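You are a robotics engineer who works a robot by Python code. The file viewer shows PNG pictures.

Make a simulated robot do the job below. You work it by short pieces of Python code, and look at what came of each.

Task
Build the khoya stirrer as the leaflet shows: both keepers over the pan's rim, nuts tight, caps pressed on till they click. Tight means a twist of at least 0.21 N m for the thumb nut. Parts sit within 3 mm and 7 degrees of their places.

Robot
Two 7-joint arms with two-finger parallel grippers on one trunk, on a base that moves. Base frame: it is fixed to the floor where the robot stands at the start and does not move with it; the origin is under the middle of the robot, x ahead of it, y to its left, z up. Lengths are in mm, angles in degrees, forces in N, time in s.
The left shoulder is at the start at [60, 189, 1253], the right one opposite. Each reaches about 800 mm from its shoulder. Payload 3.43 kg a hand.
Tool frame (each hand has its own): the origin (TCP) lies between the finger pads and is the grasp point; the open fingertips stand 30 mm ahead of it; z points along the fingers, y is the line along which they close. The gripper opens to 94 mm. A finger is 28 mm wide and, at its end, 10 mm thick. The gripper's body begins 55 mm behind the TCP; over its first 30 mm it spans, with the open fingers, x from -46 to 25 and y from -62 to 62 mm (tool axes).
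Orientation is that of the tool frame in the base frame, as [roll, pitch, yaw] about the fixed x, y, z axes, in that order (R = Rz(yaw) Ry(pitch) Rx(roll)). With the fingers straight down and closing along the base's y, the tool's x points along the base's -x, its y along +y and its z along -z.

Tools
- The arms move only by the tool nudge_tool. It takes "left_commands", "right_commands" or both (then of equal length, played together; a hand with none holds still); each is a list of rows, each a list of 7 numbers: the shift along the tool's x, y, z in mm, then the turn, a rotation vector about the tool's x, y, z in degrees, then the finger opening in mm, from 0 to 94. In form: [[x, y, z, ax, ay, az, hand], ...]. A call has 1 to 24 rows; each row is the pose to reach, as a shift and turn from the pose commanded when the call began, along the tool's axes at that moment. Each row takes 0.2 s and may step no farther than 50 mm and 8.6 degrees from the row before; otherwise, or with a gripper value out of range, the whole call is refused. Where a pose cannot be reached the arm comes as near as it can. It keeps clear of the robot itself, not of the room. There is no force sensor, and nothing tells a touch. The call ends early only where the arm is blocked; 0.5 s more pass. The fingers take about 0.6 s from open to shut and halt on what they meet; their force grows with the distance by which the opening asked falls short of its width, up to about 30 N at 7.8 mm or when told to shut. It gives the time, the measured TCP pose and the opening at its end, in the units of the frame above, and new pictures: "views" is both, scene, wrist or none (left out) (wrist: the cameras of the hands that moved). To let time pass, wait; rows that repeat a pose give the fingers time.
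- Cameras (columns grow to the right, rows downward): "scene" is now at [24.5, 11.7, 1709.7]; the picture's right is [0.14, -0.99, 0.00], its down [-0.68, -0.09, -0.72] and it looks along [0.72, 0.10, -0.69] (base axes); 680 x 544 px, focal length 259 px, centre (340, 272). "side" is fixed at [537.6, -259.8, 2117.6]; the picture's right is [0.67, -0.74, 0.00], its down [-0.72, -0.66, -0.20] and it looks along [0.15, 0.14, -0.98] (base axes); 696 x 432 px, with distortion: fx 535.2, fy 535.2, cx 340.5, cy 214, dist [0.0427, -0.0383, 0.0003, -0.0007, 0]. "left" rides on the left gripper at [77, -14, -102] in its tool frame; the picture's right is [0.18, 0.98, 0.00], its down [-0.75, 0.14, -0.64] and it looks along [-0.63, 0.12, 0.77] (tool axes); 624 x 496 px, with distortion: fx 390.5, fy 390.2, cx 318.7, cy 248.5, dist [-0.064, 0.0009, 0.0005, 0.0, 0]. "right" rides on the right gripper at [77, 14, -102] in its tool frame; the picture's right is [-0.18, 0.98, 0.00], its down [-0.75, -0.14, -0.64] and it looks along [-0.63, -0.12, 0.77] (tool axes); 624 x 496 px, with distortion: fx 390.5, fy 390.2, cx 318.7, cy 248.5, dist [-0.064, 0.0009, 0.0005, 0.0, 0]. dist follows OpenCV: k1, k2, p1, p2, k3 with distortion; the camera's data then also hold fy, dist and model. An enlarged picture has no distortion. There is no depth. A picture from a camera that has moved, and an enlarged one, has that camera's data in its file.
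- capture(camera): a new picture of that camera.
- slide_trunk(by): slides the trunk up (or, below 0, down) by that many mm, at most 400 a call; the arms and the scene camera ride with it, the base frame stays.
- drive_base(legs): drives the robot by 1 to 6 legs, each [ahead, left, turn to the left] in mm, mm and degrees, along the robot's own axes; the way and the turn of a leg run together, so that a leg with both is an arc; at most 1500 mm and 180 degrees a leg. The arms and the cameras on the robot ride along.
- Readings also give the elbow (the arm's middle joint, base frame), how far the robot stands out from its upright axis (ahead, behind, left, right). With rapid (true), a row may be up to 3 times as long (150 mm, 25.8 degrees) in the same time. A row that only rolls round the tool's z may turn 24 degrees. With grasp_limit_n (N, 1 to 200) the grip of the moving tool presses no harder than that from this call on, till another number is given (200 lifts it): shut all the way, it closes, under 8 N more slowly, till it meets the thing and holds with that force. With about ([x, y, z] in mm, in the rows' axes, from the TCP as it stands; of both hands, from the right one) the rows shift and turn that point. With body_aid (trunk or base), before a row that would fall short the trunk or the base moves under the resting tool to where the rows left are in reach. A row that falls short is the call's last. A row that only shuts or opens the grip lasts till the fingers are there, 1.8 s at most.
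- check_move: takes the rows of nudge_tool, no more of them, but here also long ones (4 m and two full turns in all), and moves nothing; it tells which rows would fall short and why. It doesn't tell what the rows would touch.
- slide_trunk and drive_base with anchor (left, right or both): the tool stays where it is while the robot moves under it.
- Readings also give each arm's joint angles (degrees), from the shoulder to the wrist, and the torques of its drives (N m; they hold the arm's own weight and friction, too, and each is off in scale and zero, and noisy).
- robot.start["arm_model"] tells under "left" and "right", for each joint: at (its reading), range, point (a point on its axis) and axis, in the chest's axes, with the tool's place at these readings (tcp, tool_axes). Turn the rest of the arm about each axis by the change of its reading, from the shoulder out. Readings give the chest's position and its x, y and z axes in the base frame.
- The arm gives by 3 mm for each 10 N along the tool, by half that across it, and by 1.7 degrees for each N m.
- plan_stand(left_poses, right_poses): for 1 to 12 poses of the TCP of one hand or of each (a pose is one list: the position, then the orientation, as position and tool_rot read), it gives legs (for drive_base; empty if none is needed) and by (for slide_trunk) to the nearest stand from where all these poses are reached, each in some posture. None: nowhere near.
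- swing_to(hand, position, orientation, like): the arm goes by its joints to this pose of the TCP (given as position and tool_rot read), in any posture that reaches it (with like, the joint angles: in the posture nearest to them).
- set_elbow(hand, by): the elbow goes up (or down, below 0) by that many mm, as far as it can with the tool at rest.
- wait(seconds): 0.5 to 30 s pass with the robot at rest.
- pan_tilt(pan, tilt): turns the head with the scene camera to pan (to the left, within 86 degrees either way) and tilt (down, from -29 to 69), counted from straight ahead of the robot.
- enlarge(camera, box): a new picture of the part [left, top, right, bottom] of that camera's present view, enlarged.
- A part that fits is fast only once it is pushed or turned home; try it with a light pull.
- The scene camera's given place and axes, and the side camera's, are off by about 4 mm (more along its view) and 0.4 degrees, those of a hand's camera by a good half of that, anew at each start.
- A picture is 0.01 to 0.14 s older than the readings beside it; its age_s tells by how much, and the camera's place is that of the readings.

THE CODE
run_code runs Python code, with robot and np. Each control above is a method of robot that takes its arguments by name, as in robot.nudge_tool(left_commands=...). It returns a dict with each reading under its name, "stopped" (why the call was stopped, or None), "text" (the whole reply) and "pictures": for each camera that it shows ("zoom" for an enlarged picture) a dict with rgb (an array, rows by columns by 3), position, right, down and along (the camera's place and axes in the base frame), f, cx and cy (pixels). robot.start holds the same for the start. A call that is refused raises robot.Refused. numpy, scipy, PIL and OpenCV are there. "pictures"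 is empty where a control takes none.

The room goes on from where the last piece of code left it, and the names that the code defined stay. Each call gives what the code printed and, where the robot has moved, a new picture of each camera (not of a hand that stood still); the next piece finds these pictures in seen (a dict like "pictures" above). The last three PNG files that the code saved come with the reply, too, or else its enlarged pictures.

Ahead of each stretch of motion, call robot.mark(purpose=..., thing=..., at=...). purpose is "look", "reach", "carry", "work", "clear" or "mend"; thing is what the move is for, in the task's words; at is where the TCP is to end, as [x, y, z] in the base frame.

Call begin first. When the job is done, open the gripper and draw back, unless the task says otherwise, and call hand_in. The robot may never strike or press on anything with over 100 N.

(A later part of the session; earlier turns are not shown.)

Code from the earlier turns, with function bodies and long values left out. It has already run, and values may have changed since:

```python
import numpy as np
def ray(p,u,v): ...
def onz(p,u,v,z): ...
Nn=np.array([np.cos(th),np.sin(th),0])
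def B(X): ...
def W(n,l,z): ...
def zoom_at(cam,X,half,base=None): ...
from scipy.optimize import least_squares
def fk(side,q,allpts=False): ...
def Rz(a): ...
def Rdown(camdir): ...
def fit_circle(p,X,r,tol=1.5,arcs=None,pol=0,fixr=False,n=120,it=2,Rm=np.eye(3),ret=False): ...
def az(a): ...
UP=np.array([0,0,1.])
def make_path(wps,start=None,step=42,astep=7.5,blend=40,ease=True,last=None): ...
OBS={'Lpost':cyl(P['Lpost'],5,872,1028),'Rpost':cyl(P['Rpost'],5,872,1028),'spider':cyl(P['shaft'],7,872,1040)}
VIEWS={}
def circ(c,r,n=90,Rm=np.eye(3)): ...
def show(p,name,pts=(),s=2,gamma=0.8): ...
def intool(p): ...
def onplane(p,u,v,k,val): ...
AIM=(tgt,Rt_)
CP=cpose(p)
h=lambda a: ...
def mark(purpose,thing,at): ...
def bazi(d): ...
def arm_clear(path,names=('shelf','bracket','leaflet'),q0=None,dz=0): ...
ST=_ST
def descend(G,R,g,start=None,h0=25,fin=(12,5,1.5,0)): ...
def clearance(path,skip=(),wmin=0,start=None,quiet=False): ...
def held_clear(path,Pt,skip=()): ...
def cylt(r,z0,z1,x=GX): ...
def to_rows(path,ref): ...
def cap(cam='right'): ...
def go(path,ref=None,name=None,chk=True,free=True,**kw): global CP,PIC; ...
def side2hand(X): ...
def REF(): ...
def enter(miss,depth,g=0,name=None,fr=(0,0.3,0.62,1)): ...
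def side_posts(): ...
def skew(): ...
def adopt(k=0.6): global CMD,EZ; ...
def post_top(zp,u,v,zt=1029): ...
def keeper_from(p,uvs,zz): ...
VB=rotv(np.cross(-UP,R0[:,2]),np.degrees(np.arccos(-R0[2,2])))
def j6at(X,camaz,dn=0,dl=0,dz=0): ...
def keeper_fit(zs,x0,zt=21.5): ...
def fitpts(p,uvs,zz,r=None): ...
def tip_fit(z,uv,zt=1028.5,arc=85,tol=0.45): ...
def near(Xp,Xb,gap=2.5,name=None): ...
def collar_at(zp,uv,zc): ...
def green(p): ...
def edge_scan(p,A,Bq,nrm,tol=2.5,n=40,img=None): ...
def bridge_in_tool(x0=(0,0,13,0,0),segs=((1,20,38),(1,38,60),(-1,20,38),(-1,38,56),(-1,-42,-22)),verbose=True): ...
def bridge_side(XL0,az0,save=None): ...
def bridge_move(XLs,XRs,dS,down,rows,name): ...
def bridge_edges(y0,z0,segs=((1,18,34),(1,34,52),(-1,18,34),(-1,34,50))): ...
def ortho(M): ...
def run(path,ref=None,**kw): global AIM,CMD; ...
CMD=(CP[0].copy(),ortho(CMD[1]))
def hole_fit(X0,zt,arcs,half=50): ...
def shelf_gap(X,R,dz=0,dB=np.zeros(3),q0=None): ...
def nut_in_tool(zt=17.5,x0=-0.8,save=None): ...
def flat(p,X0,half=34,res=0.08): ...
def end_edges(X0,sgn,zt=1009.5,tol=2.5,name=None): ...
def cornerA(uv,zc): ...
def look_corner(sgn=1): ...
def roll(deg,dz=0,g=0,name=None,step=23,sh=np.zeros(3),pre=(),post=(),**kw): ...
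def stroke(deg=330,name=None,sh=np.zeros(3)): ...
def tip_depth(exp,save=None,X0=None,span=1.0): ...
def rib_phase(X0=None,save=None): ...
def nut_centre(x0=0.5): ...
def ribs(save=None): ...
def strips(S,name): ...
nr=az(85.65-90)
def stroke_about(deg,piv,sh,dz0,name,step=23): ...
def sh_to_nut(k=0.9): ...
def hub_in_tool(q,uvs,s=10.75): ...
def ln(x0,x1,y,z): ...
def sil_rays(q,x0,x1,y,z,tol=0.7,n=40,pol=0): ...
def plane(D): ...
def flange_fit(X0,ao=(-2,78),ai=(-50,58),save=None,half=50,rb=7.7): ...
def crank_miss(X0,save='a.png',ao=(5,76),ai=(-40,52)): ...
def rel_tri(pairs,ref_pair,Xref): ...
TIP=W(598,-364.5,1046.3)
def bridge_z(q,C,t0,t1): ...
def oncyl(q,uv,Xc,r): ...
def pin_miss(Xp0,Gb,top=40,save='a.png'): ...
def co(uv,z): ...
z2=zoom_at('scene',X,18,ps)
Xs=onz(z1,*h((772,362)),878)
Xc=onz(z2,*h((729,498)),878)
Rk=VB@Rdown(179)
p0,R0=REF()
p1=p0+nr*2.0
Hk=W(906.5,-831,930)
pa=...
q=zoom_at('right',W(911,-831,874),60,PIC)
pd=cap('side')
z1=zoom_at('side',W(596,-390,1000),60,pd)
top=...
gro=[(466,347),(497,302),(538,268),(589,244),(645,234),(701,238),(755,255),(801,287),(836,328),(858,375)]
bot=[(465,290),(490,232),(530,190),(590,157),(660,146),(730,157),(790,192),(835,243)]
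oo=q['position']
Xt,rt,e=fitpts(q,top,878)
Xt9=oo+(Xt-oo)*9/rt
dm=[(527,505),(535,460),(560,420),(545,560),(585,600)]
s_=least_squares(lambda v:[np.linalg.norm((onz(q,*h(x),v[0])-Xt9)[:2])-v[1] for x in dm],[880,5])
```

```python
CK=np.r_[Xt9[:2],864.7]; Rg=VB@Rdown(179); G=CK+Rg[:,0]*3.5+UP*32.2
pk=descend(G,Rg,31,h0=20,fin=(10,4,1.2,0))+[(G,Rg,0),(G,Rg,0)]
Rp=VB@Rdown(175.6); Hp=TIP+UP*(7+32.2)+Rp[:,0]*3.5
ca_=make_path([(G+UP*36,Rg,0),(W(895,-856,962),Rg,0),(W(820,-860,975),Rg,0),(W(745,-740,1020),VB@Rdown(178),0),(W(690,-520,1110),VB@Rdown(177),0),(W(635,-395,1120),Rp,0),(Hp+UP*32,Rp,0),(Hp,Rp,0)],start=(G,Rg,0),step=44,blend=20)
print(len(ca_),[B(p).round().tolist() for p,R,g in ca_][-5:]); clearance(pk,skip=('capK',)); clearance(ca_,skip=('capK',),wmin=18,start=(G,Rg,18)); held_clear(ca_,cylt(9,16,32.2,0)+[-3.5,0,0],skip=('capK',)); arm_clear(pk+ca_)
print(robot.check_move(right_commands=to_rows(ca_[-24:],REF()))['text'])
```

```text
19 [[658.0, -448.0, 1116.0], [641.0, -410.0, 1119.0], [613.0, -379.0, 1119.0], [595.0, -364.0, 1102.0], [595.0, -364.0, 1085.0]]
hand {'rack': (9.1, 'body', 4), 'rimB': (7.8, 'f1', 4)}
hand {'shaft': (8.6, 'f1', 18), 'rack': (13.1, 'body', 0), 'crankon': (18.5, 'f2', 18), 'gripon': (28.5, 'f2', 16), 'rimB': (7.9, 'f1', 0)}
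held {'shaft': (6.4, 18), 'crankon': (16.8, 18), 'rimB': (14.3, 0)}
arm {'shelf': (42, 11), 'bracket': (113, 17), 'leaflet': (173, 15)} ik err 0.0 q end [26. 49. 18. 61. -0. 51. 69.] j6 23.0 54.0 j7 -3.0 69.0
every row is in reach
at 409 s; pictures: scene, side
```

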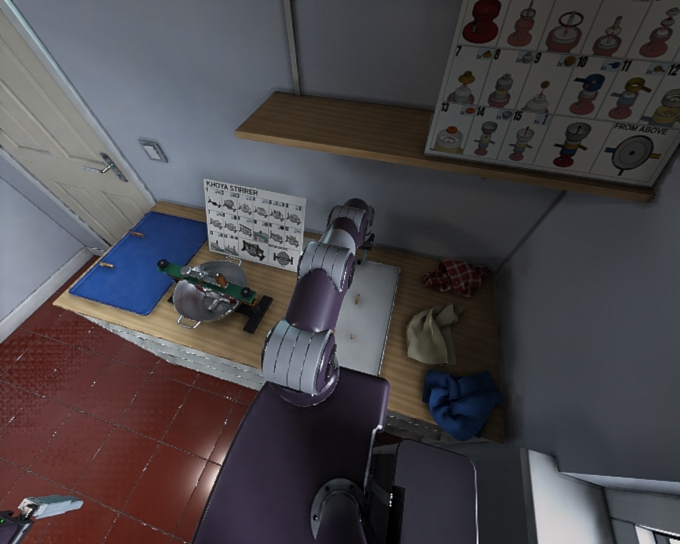

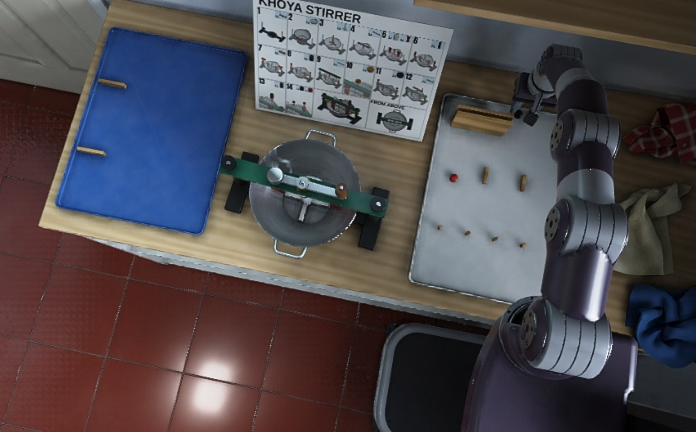

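```python
mark('reach','black cap',G); go(pk,ref=REF(),name='capKpick')
c,R=CP; q=zoom_at('right',c+R@np.array([-3.5,0,23]),60,PIC); show(q,'a.png',[circ(c+R@np.array([-3.5,0,19.4]),9),circ(c+R@np.array([-3.5,0,32.2]),9)],2,0.5)
```

```text
t 410.8 at [ 907.87 -829.31  897.98] off aim [ 3.09 -0.65  1.08] e [2.31 4.08 3.03] tcp-cmd [0.55 3.81 2.39] rot [ 0.1   0.1  -0.23] w 16.8 
 q [90.6, 84.7, 11.9, 36.1, -0.2, 47.2, 0.6] tq [0.03, -16.56, -9.86, -5.87, -0.04, -0.04, -0.05]
at 411 s; pictures: scene, right, side, a.png
```

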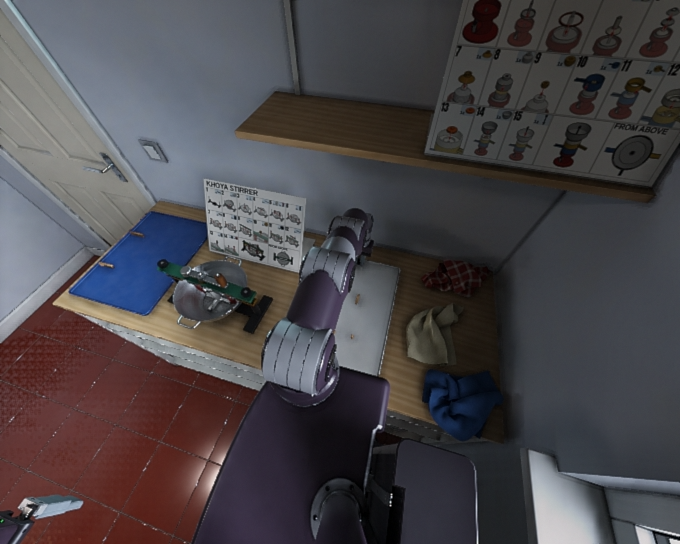

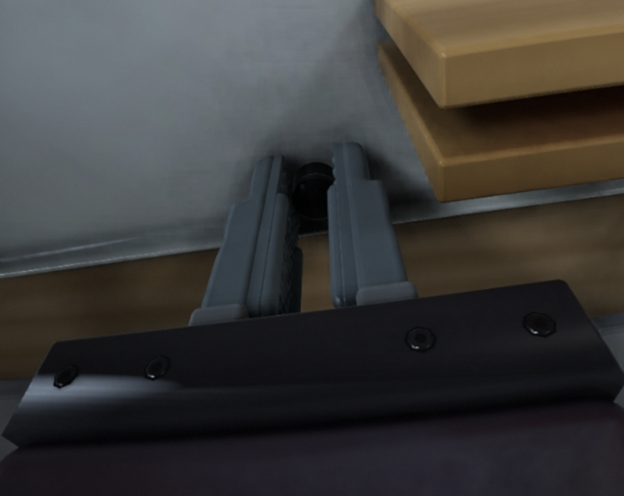

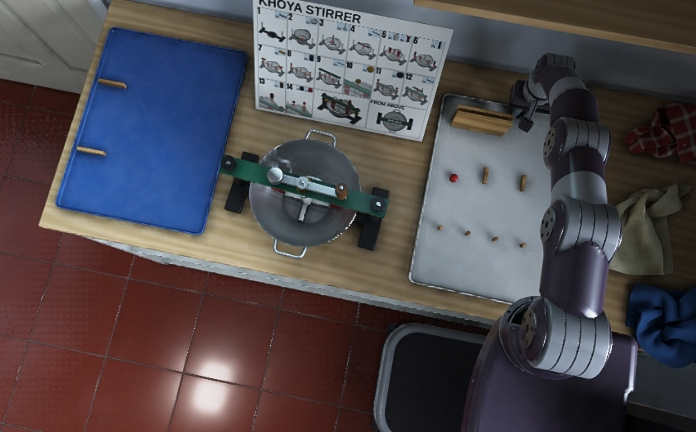

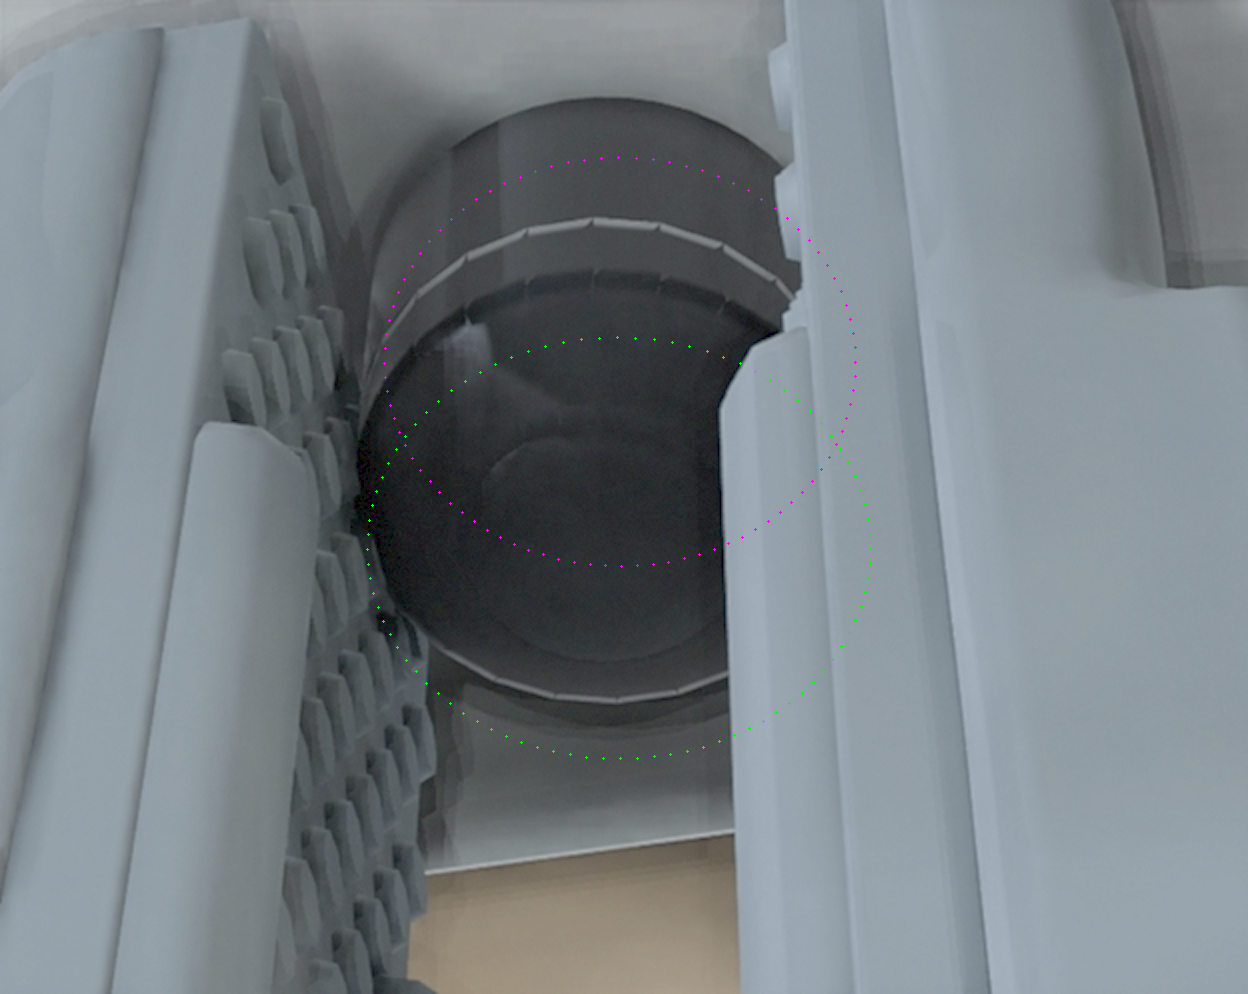

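```python
def cap_in_tool(q,top,gro,bot,r=9.0,hs=(12.76,9.2,0.0)):
    f=intool(q)
    def res(v,free):
        axv=np.array([v[3]*free,v[4]*free,1.0]); axv/=np.linalg.norm(axv); out=[]
        for us,hh in zip((top,gro,bot),hs):
            Cc=v[:3]-axv*hh
            for u in us:
                o,d=ray(f,*h(u)); X=o+d*((Cc-o)@axv)/(d@axv); out.append(np.linalg.norm(X-Cc)-r)
        return np.r_[out,1e-3*v[3:]]
    o_=[]
    for free in (0,1):
        s_=least_squares(res,[0,0,32,0,0],args=(free,)); print('cap bottom',s_.x[:3].round(2),'tilt',np.degrees(s_.x[3:]).round(1),np.abs(s_.fun).max().round(2)); o_.append(s_.x)
    return o_
v=cap_in_tool(q,[(465,309),(525,281),(596,269),(663,277),(726,301),(495,683),(555,698),(617,703),(678,694),(358,480)],[(415,298),(465,259),(527,232),(594,221),(660,227),(722,246),(775,279)],[(455,148),(520,112),(600,97),(690,109),(760,148)])
CT=v[0][:3]
del OBS['capK']
Hp=TIP+UP*7-Rp@CT; p0,R0=REF(); G=p0
ca_=make_path([(G+UP*36-Nn*1.5,R0,0),(W(895,-856,962),Rg,0),(W(820,-860,975),Rg,0),(W(745,-740,1020),VB@Rdown(178),0),(W(690,-520,1110),VB@Rdown(177),0),(W(635,-395,1120),Rp,0),(Hp+UP*32,Rp,0),(Hp,Rp,0)],start=(G,R0,0),step=44,blend=20)
# the hand read (2.3,4.1) off its command here but about (-1.5,1.5) off at the shaft: allow for that
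adj=W(3.0,2.2,1.0)-W(0,0,0); n_=len(ca_); ca_=[(p+adj*min(1,max(0,(i-6)/(n_-10))),R,g) for i,(p,R,g) in enumerate(ca_)]
mark('carry','black cap',Hp-UP*17); go(ca_,ref=REF(),name='capKhover2')
c,R=CP; q=zoom_at('right',c+R@(CT+[0,0,2]),62,PIC); show(q,'a.png',[circ(TIP-UP*10,4)],2,0.55)
```

```text
cap bottom [-1.17  0.01 32.52] tilt [0. 0.] 0.17
cap bottom [-1.31 -0.01 32.61] tilt [-0.4 -0.1] 0.16
t 415.8 at [ 594.75 -364.52 1086.45] off aim [-5.06 -2.31 -0.37] e [-2.75  1.77  2.29] tcp-cmd [-5.43  1.52  2.34] rot [-0.02 -0.37 -0.47] w 16.8 
 q [25.9, 47.5, 20.1, 61.4, -0.5, 50.8, 68.7] tq [0.06, -14.46, -10.58, -6.83, -0.06, 0.02, -0.05]
at 416 s; pictures: scene, right, side, a.png
```

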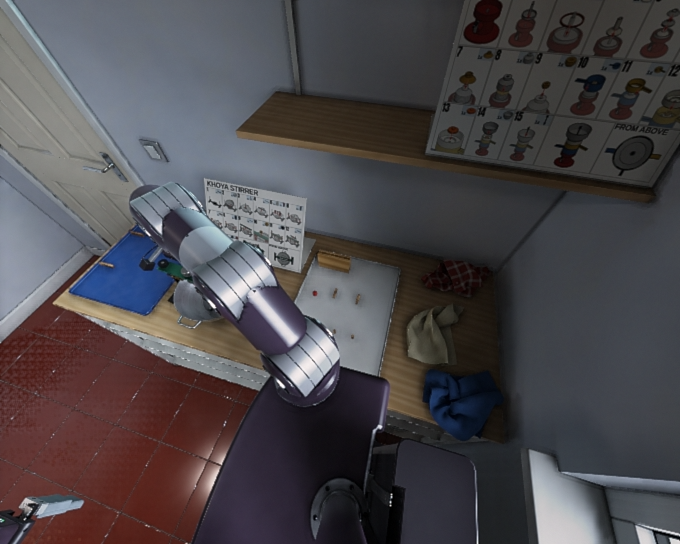

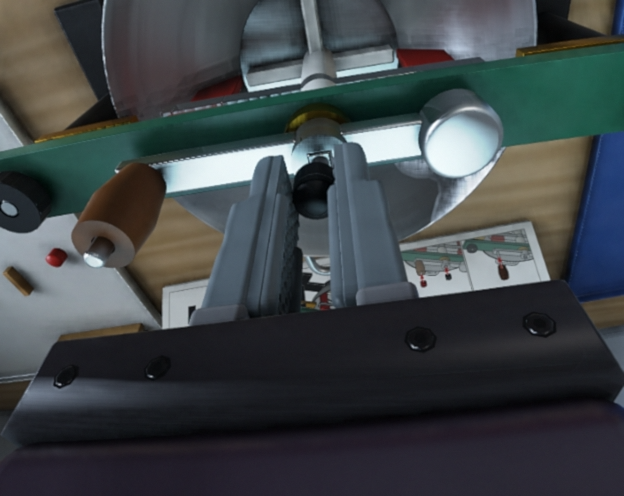

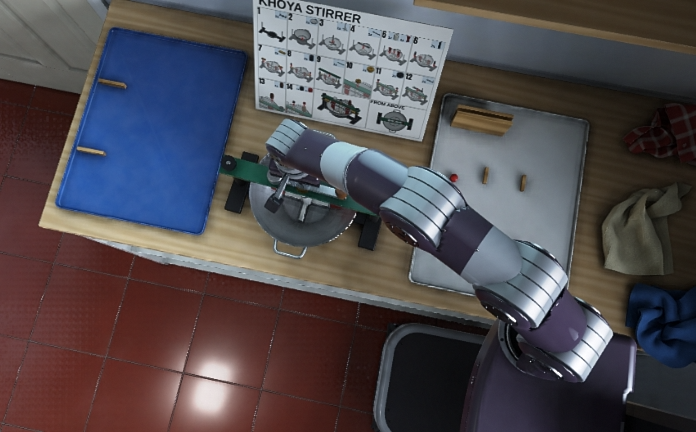

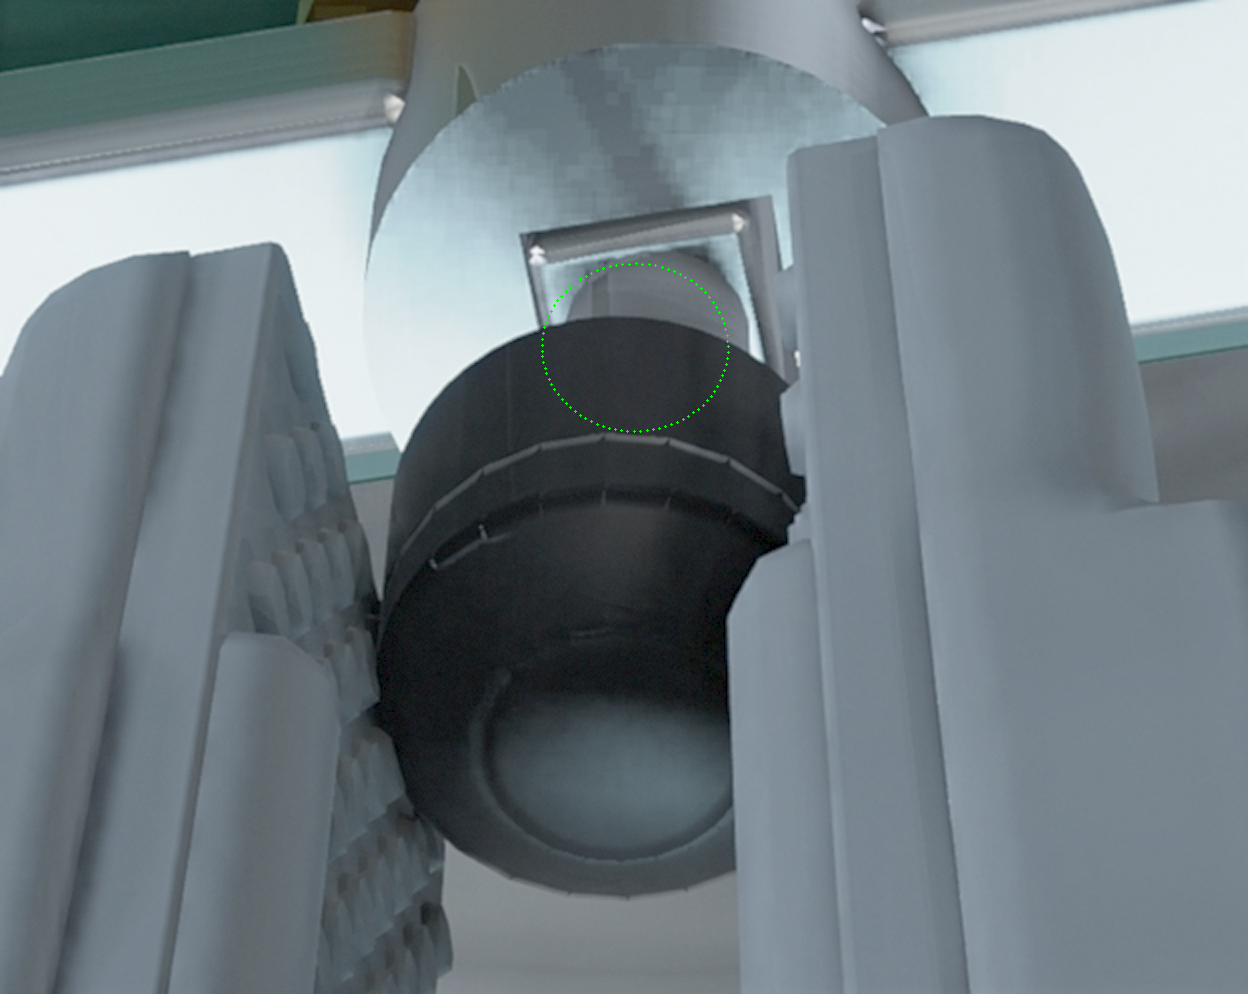

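```python
v=cap_in_tool(q,[(480,524),(540,498),(604,488),(670,493),(730,511),(570,894),(628,897),(687,887),(512,877),(377,690)],[(433,506),(483,470),(541,446),(604,436),(668,441),(727,459),(781,492)],[(430,400),(470,362),(540,327),(615,316),(700,330),(770,370)])
CT=v[0][:3]
ca=bazi(CP[1][:,0])
def hub_fit(q,X0,arcs,save=None):
    Xo,ro,e=fit_circle(q,X0,13,1.0,arcs=arcs,it=3,n=240); o=q['position']; X=o+(Xo-o)*13/ro; print('hub',B(X),round(ro,3),round(e,3)); return X
X0,_,_=fitpts(q,[(366,300),(385,210),(450,120),(560,60),(660,43),(780,62),(870,120)],1036.5,13)
XH=hub_fit(q,X0,[(ca-60,ca+75)])
print(fitpts(q,[(366,300),(385,210),(450,120),(560,60),(660,43),(780,62),(870,120)],XH[2]))
cs=[onz(q,*h(u),XH[2]) for u in ((521,234),(771,196))]; print('hole side',np.linalg.norm(cs[0]-cs[1]))
XS,_,e=fitpts(q,[(566,315),(580,280),(615,254),(660,247),(705,257),(738,290),(748,335)],XH[2]-0.1,4.0); print('stub foot',B(XS),e,B(XS-XH))
c,R=CP; m=XS+UP*10-(c+R@CT); print('miss',B(m),R.T@m); show(q,'a.png',[circ(XH,13),circ(XS,4),circ(c+R@CT,9)],2,0.55)
```

```text
cap bottom [-1.7  -0.18 33.62] tilt [0. 0.] 0.15
cap bottom [-1.6  -0.28 33.58] tilt [ 0.5 -0.6] 0.12
hub [ 597.18 -362.94 1036.97] 13.04 0.035
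(array([ 698.53,   -1.38, 1036.97]), np.float64(12.617672846277543), 0.07982190089041374)
hole side 10.5915705887879
stub foot [ 597.16 -363.34 1036.87] 0.08482010684436103 [-0.02 -0.41 -0.1 ]
miss [ 0.48  1.48 -5.98] [-0.34  1.51  5.99]
at 416 s; pictures: a.png
```

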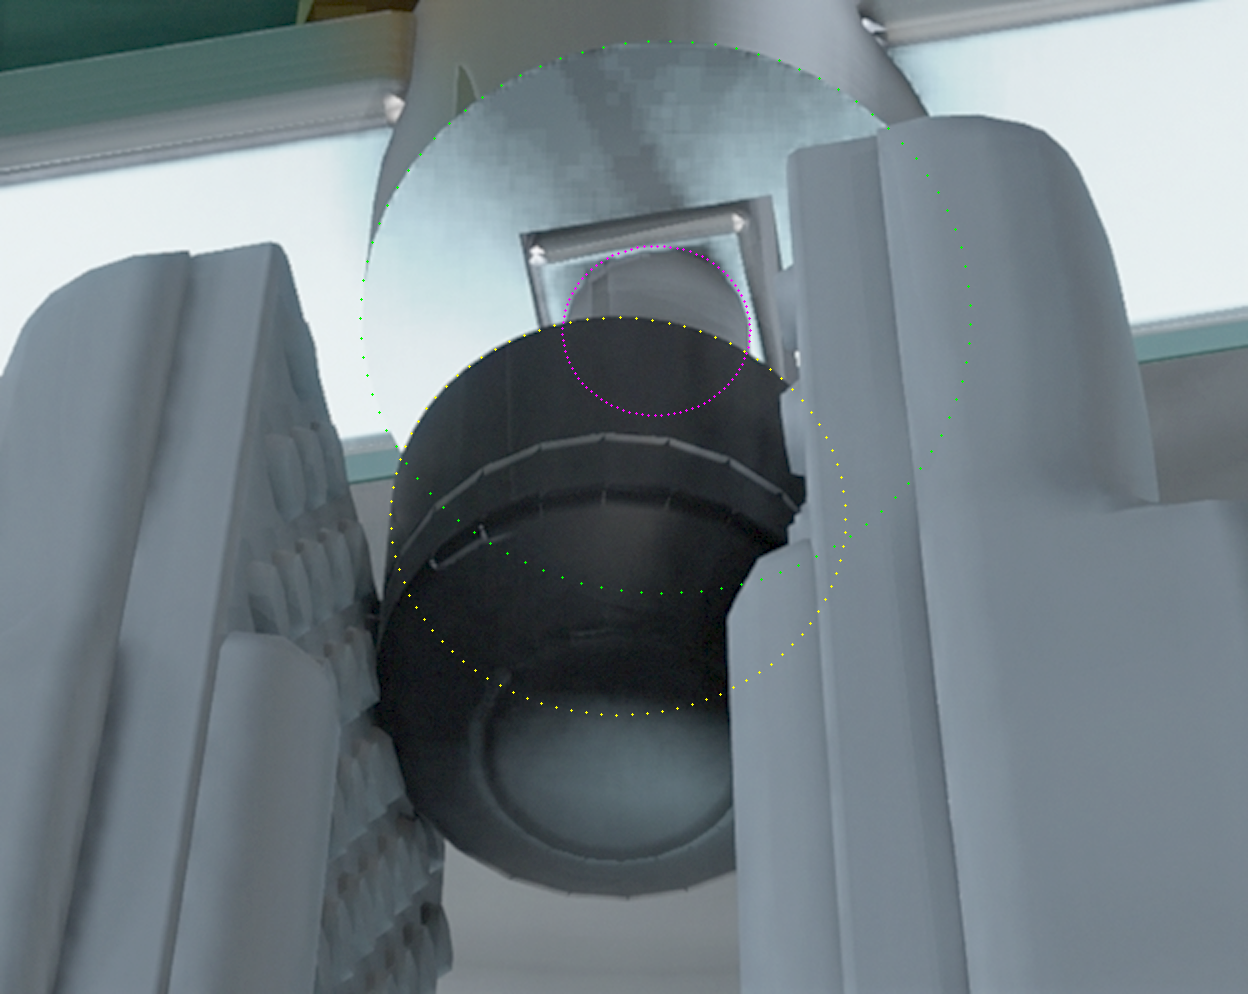

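```python
qs=zoom_at('right',XS+az(175)*3,20,PIC); show(qs,'a.png',[],2,0.8)
c,R=CP; qc=zoom_at('right',c+R@(CT-[0,0,9]),38,PIC); show(qc,'b.png',[],2,0.45)
```

```text
at 416 s; pictures: a.png, b.png
```

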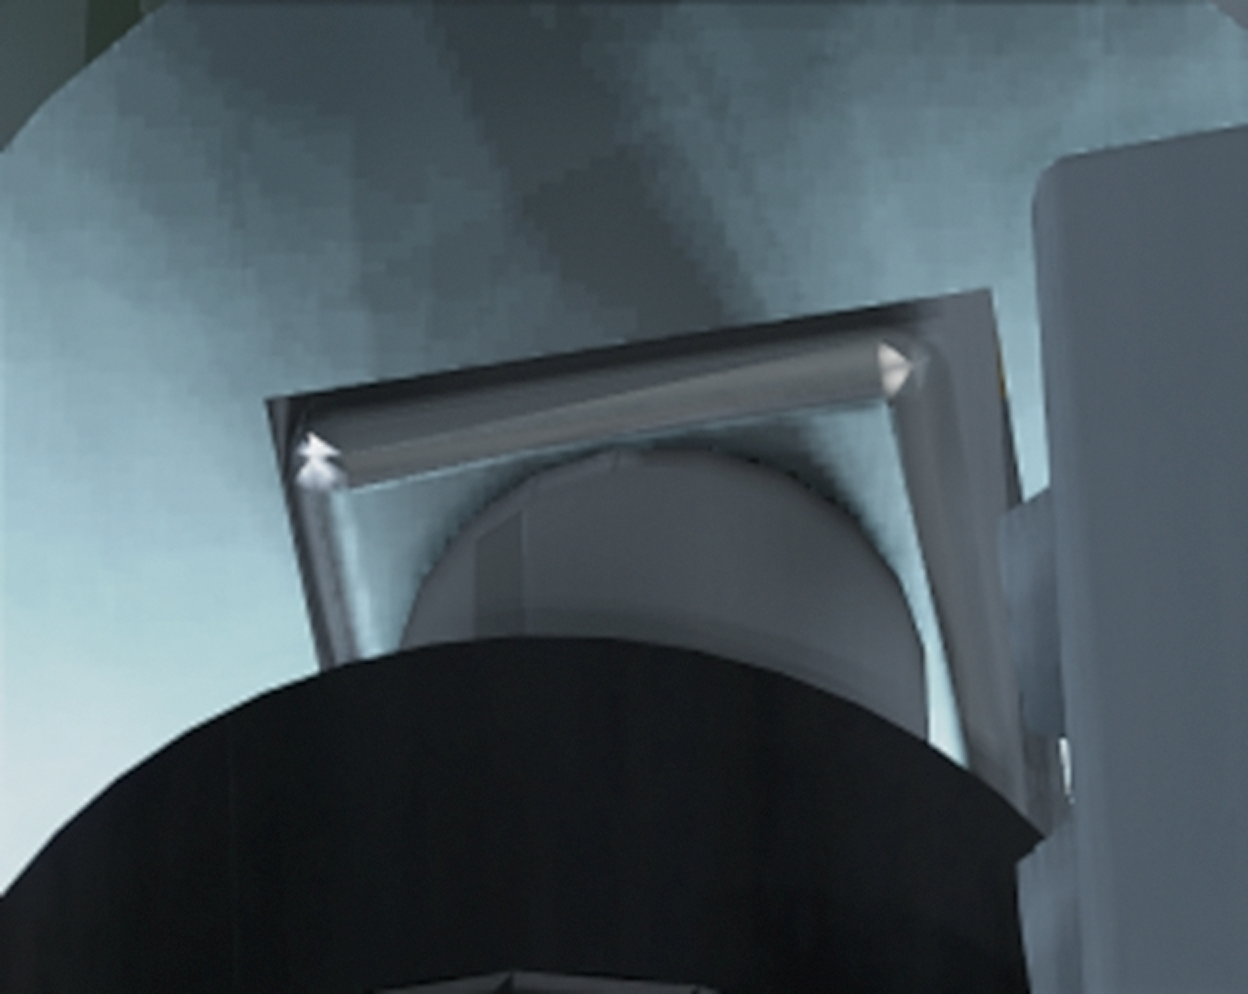

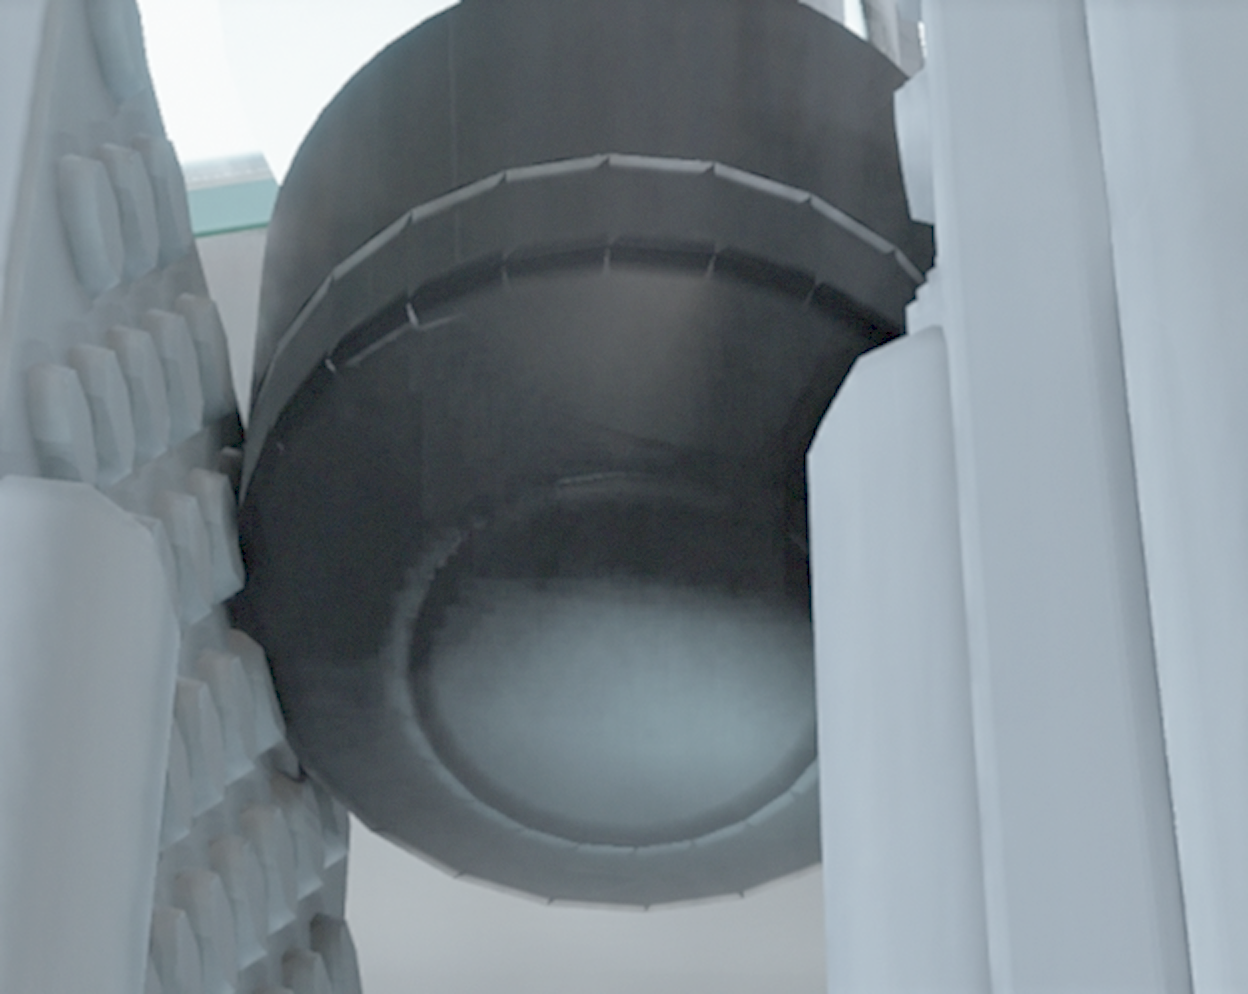

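```python
oo=qs['position']; cs=[onz(qs,*h(u),1035) for u in ((264,399),(991,288))]; L=np.linalg.norm(cs[0]-cs[1]); zH=oo[2]+(1035-oo[2])*10.76/L; print(L,zH)
XS,r_,e=fitpts(qs,[(401,642),(422,577),(470,515),(540,470),(620,448),(700,447),(780,468),(850,514),(900,578),(925,655)],zH-0.1); print(B(XS),r_,e)
# cap: vertices of its 24-sided rim, 15 degrees apart
f=intool(qc)
near=[(326,358),(408,302),(504,252),(608,236),(716,246),(818,282)]; far=[(376,832),(458,877),(550,905),(647,910),(744,895)]
for zz in (19,20,21):
    N_=np.array([onplane(f,*h(u),2,zz) for u in near]); F_=np.array([onplane(f,*h(u),2,zz+0.0) for u in far]); A_=np.vstack([N_,F_])
    s_=least_squares(lambda v:np.hypot(A_[:,0]-v[0],A_[:,1]-v[1])-v[2],[0,0,9]); print(zz,s_.x.round(2),np.abs(s_.fun).max().round(2),'chords',np.linalg.norm(np.diff(N_,axis=0),axis=1).mean().round(3),np.linalg.norm(np.diff(F_,axis=0),axis=1).mean().round(3))
print(2*9*np.sin(np.radians(7.5)))
qa=VIEWS['capKA']; N_=np.array([onz(qa,*h(u),877.47) for u in top]); print('tray chords',np.linalg.norm(np.diff(N_,axis=0),axis=1).round(2))
Xb,_,e=fit_circle(qs,c+R@CT,9,0.8,arcs=[(ca-35,ca+35)],fixr=True,it=3); print('bottom edge',(R.T@(Xb-c)).round(2),e)
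```

```text
10.882301285781283 1036.7140278056054
[ 597.42 -363.36 1036.61] 3.969471635044859 0.025059927244373448
19 [-0.58  0.12  8.93] 0.14 chords 2.359 2.286
20 [-1.22 -0.01  9.  ] 0.14 chords 2.378 2.305
21 [-1.85 -0.14  9.08] 0.14 chords 2.398 2.324
2.3494714599609283
tray chords [2.46 1.89 2.32 2.49 2.31 2.42 2.37 2.27 2.43 2.52 2.33 2.39 2.31 2.28 2.48 2.32 2.24 2.37 2.31 2.26 2.3  2.48 2.38]
bottom edge [-1.66 -0.14 33.62] 0.006331302079674472
at 416 s; pictures: none, as the robot has not moved
```

```python
CT=np.array([-1.05,0,32.55]); c,R=CP; m=XS+UP*10-(c+R@CT); print('miss',B(m)); DH=XS-(cs[0]+cs[1])/2
csz=[onz(qs,*h(u),zH) for u in ((264,399),(991,288))]; DH=XS-(csz[0]+csz[1])/2; print(B(DH))
p0,R0=REF(); mm=np.r_[m[:2],0]; dn=-m[2]-1.8
go([(p0+mm*0.75-UP*dn*0.25,R0,0),(p0+mm-UP*dn*0.7,R0,0),(p0+mm-UP*dn,R0,0)],ref=REF(),chk=False,name='capK3')
qs=zoom_at('right',XS+az(175)*5,22,PIC); show(qs,'a.png',[np.array(csz)],2,0.8)
```

```text
miss [ 1.39  1.24 -7.3 ]
[ 5.56 -0.91 -0.1 ]
t 416.9 at [ 597.65 -362.56 1081.18] off aim [1.51 0.71 0.22] e [-1.24  2.49  2.74] tcp-cmd [-3.    2.53  2.34] rot [-0.01 -0.33 -0.41] w 16.8 
 q [26.0, 48.8, 19.8, 60.4, -0.5, 50.9, 68.5] tq [0.0, -14.39, -10.6, -6.79, -0.03, 0.03, -0.06]
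at 417 s; pictures: scene, right, side, a.png
```

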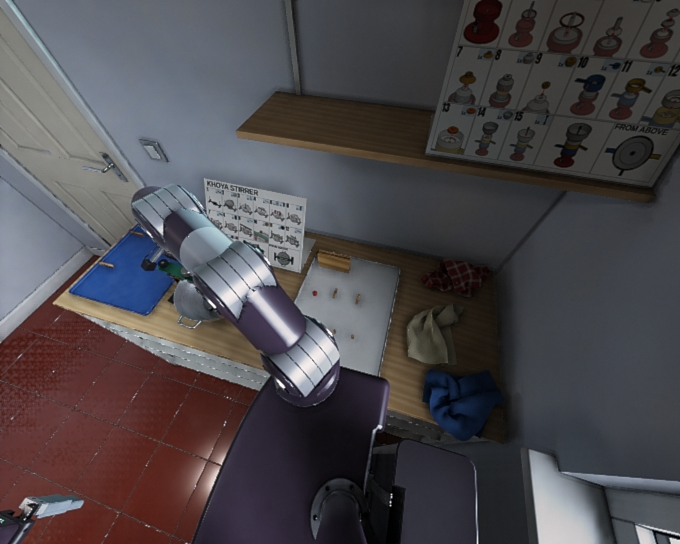

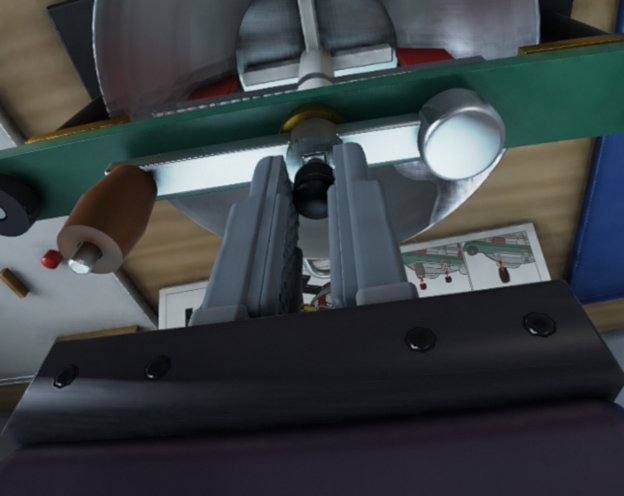

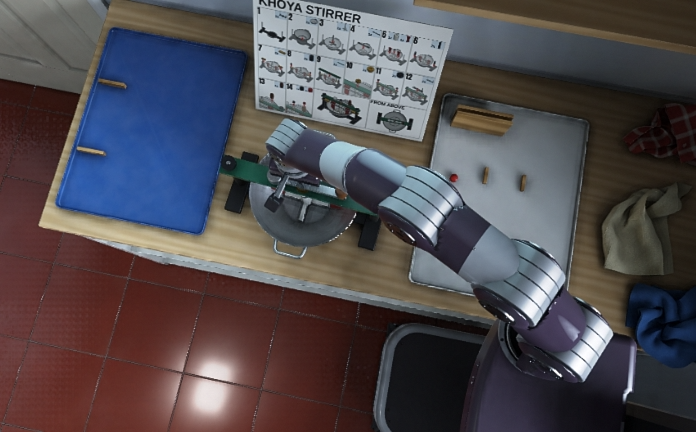

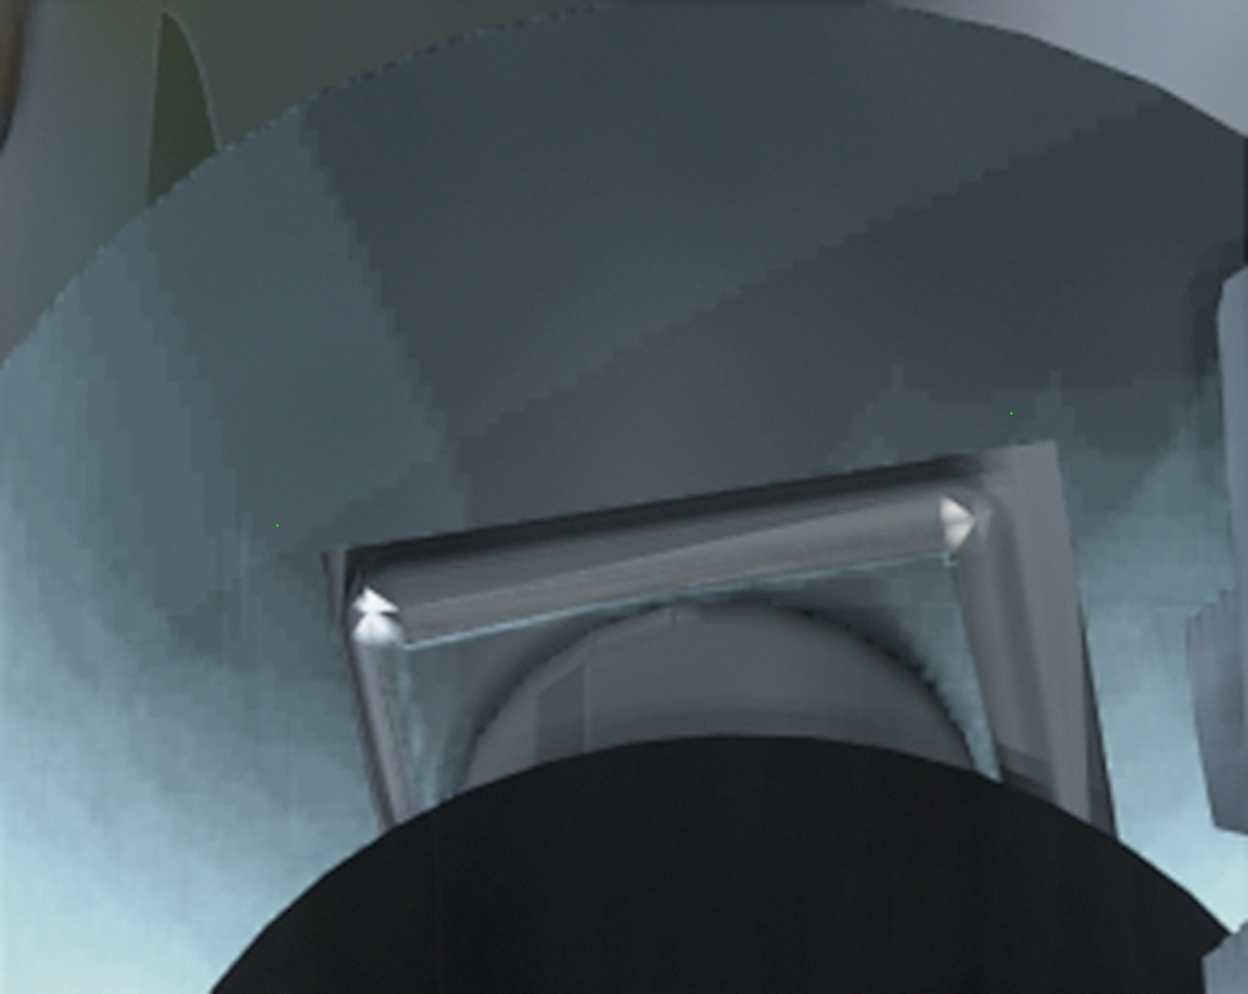

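```python
oo=qs['position']; U_=((321,552),(1055,441)); cs=[onz(qs,*h(u),1036.7) for u in U_]; L=np.linalg.norm(cs[0]-cs[1]); zH=oo[2]+(1036.7-oo[2])*10.76/L; print(L,zH)
zH=0.5*(zH+1036.9); cs=[onz(qs,*h(u),zH) for u in U_]; XS=(cs[0]+cs[1])/2+DH; c,R=CP; m=XS+UP*10-(c+R@CT); print('miss',B(m))
assert np.linalg.norm(m[:2])<1.6
T0=np.array(ST['right_joint torques']); ZC0=CMD[0][2]; GAP0=-m[2]
mark('work','black cap',CP[0]-UP*(GAP0+10))
lag,dt=enter(m,GAP0+4.0,0,'capK4')
c,R=CP; q=zoom_at('right',c+R@(CT+[0,0,-2]),56,PIC); show(q,'a.png',[circ(c+R@CT,9),circ(c+R@(CT+[0,0,6.0]),13)],2,0.55)
```

```text
10.77263955762924 1036.8708216936664
miss [-0.99 -0.18 -1.85]
t 418.0 at [ 595.2  -362.15 1075.39] off aim [-1.46  0.59  0.06] e [-2.7   3.08  2.85] tcp-cmd [-2.61  2.49  3.19] rot [-0.07 -0.31 -0.48] w 16.8 
 q [26.0, 49.1, 20.2, 60.5, -0.4, 50.0, 68.6] tq [0.4, -15.27, -10.12, -6.06, -0.07, -0.05, -0.08]
lag 2.4 dtq [-0.88  0.48  0.73]
at 418 s; pictures: scene, right, side, a.png
```

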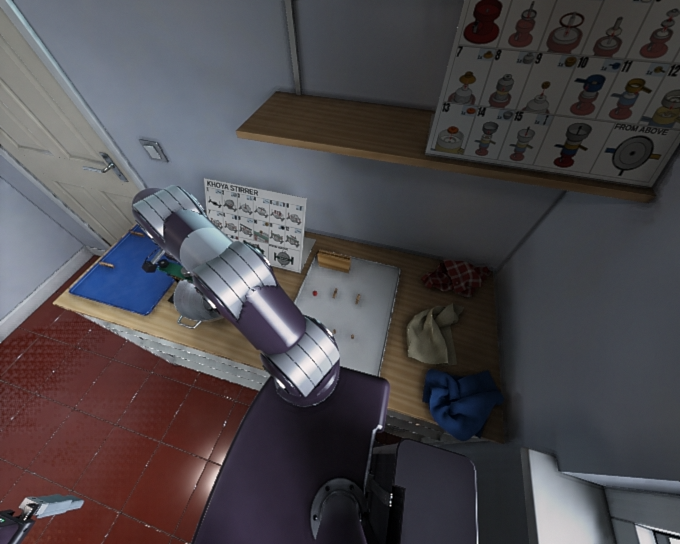

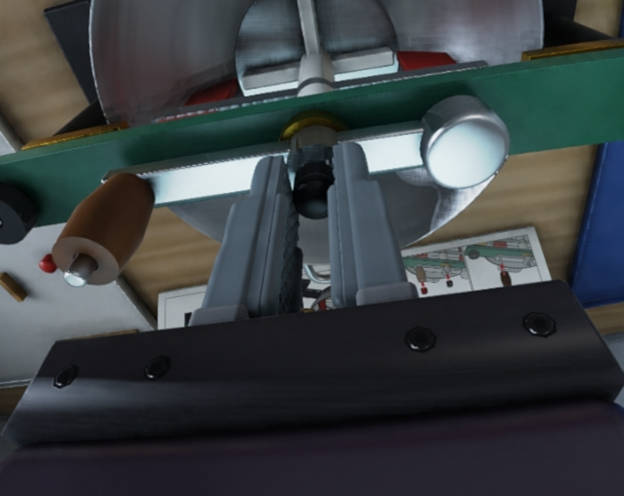

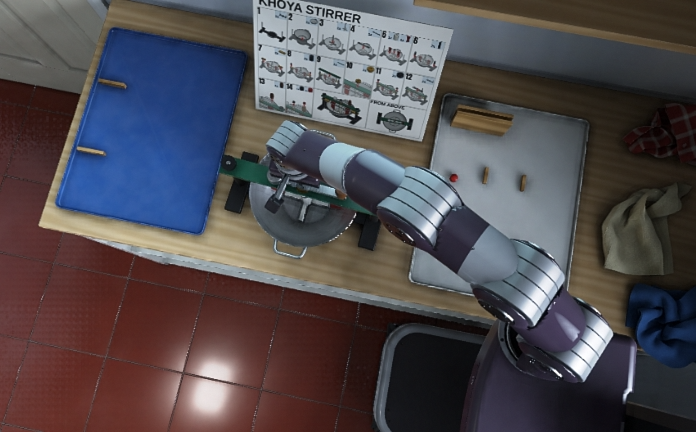

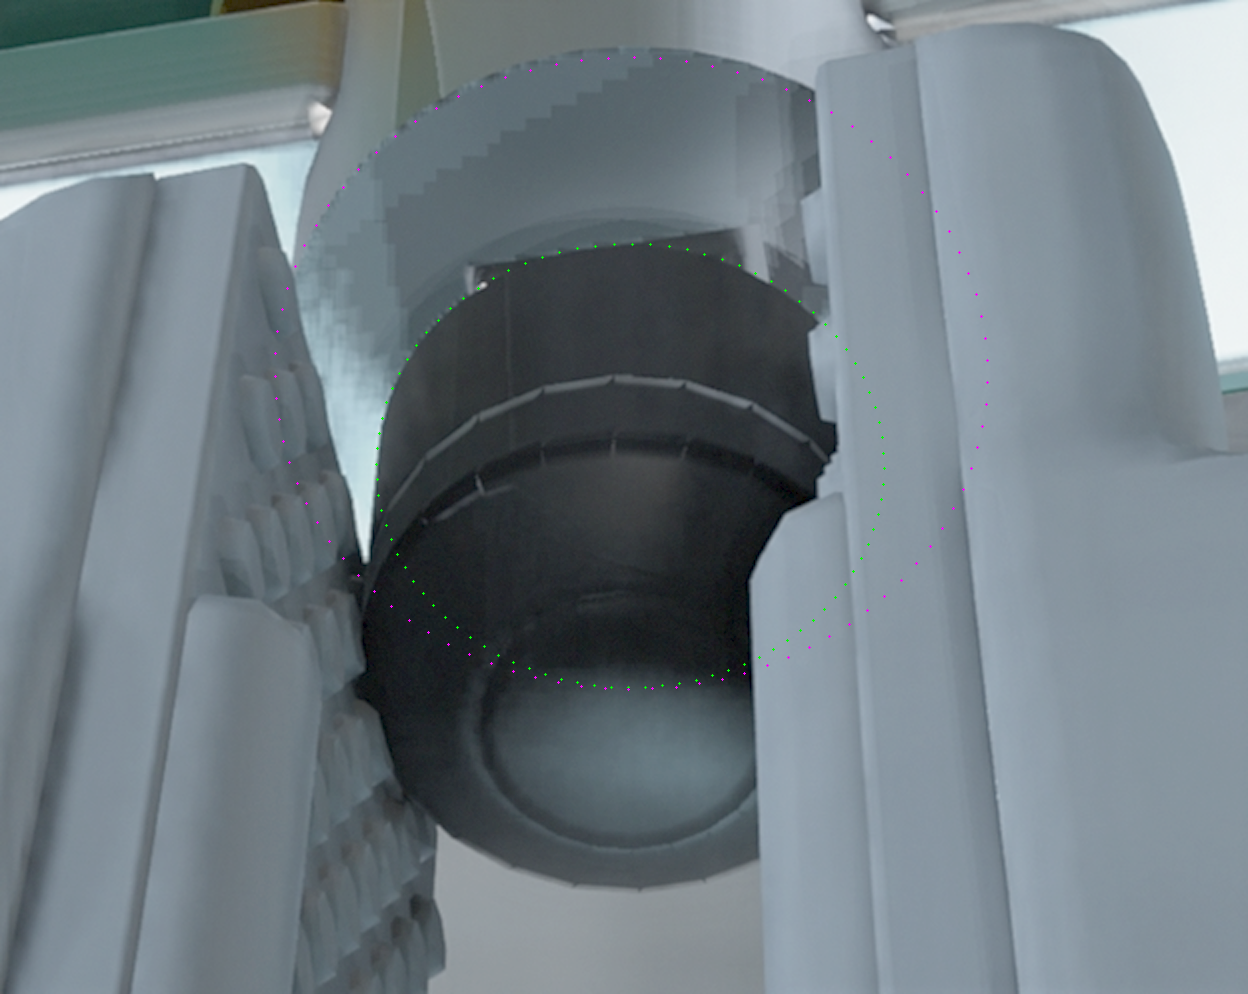

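```python
def cap_gap(rr,exp,save=None,span=3.0,arc=(-35,25)):
    c,R=CP; ca=bazi(R[:,0]); q=zoom_at('right',c+R@(CT+[6,0,0]),40,PIC)
    Xb,_,e=fit_circle(q,c+R@CT,9,1.0,arcs=[(ca-35,ca+35)],fixr=True,it=3); b=R.T@(Xb-c)
    slip=(CT[0]-b[0])/0.575      # the cap sliding up in the fingers shows as a shift to -x
    Xb=c+R@np.array([CT[0],b[1]+slip*0.115,CT[2]-slip])
    Xh,_,e2=fit_circle(q,Xb-UP*exp,rr,span*0.55,arcs=[(ca+arc[0],ca+arc[1])],fixr=True,it=3); o=q['position']; u=(Xb-o)*[1,1,0]; d=np.linalg.norm(u); u/=d
    nearr=(Xh-o)@u-rr; g=Xb[2]-(o[2]+(Xh[2]-o[2])*(d-rr)/nearr)
    print('slip',round(slip,2),'gap',round(g,2),round(e,3),round(e2,3))
    if save: show(q,save,[circ(Xb,9),circ(Xb-UP*g,rr)],2,0.6)
    return g,slip
def fz(T0):
    """upward force on the hand from the change of the three pitch joints' torques"""
    ch=np.array(ST['chest position']); hd=ST['robot x, y, heading'][2]; qj=np.array(ST['right_joint angles']); J=[]
    for k in range(7):
        d=np.zeros(7); d[k]=0.5; J.append(Rz(hd)@(fk('right',qj+d)[0]-fk('right',qj-d)[0])/np.radians(1.0)/1000)
    J=np.array(J); dt=np.array(ST['right_joint torques'])-T0; F=np.linalg.lstsq(-J[:4],dt[:4],rcond=None)[0]; Fz=-(J[1:4,2]@dt[1:4])/(J[1:4,2]@J[1:4,2]); print('F',B(F).round(1),'Fz only',round(Fz,1)); return Fz
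g,s_=cap_gap(13,6.3,'a.png'); fz(T0)
def push(d,name,sh=np.zeros(3)):
    p0,R0=AIM; go([(p0+sh-UP*d*k,R0,0) for k in (0.55,1)],ref=AIM,chk=False,name=name,free=False)
push(4.5,'capK5'); g,s_=cap_gap(13,max(g-3.5,1),'b.png'); fz(T0)
```

```text
slip 0.06 gap 6.82 0.02 0.022
F [ 1.5  4.8 -3.6] Fz only -0.2
t 418.8 at [ 594.78 -364.27 1072.08] off aim [-1.88 -1.52  1.25] e [-3.13  0.96  2.87] tcp-cmd [-2.86  1.12  2.39] rot [-0.08 -0.33 -0.45] w 16.8 
 q [26.0, 49.4, 20.4, 60.5, -0.4, 49.6, 68.5] tq [0.0, -14.15, -10.29, -6.3, -0.26, 0.08, -0.01]
slip 0.05 gap 3.35 0.018 0.015
F [ 0.6  1.3 -0.2] Fz only 0.8
at 419 s; pictures: scene, right, side, a.png, b.png
```

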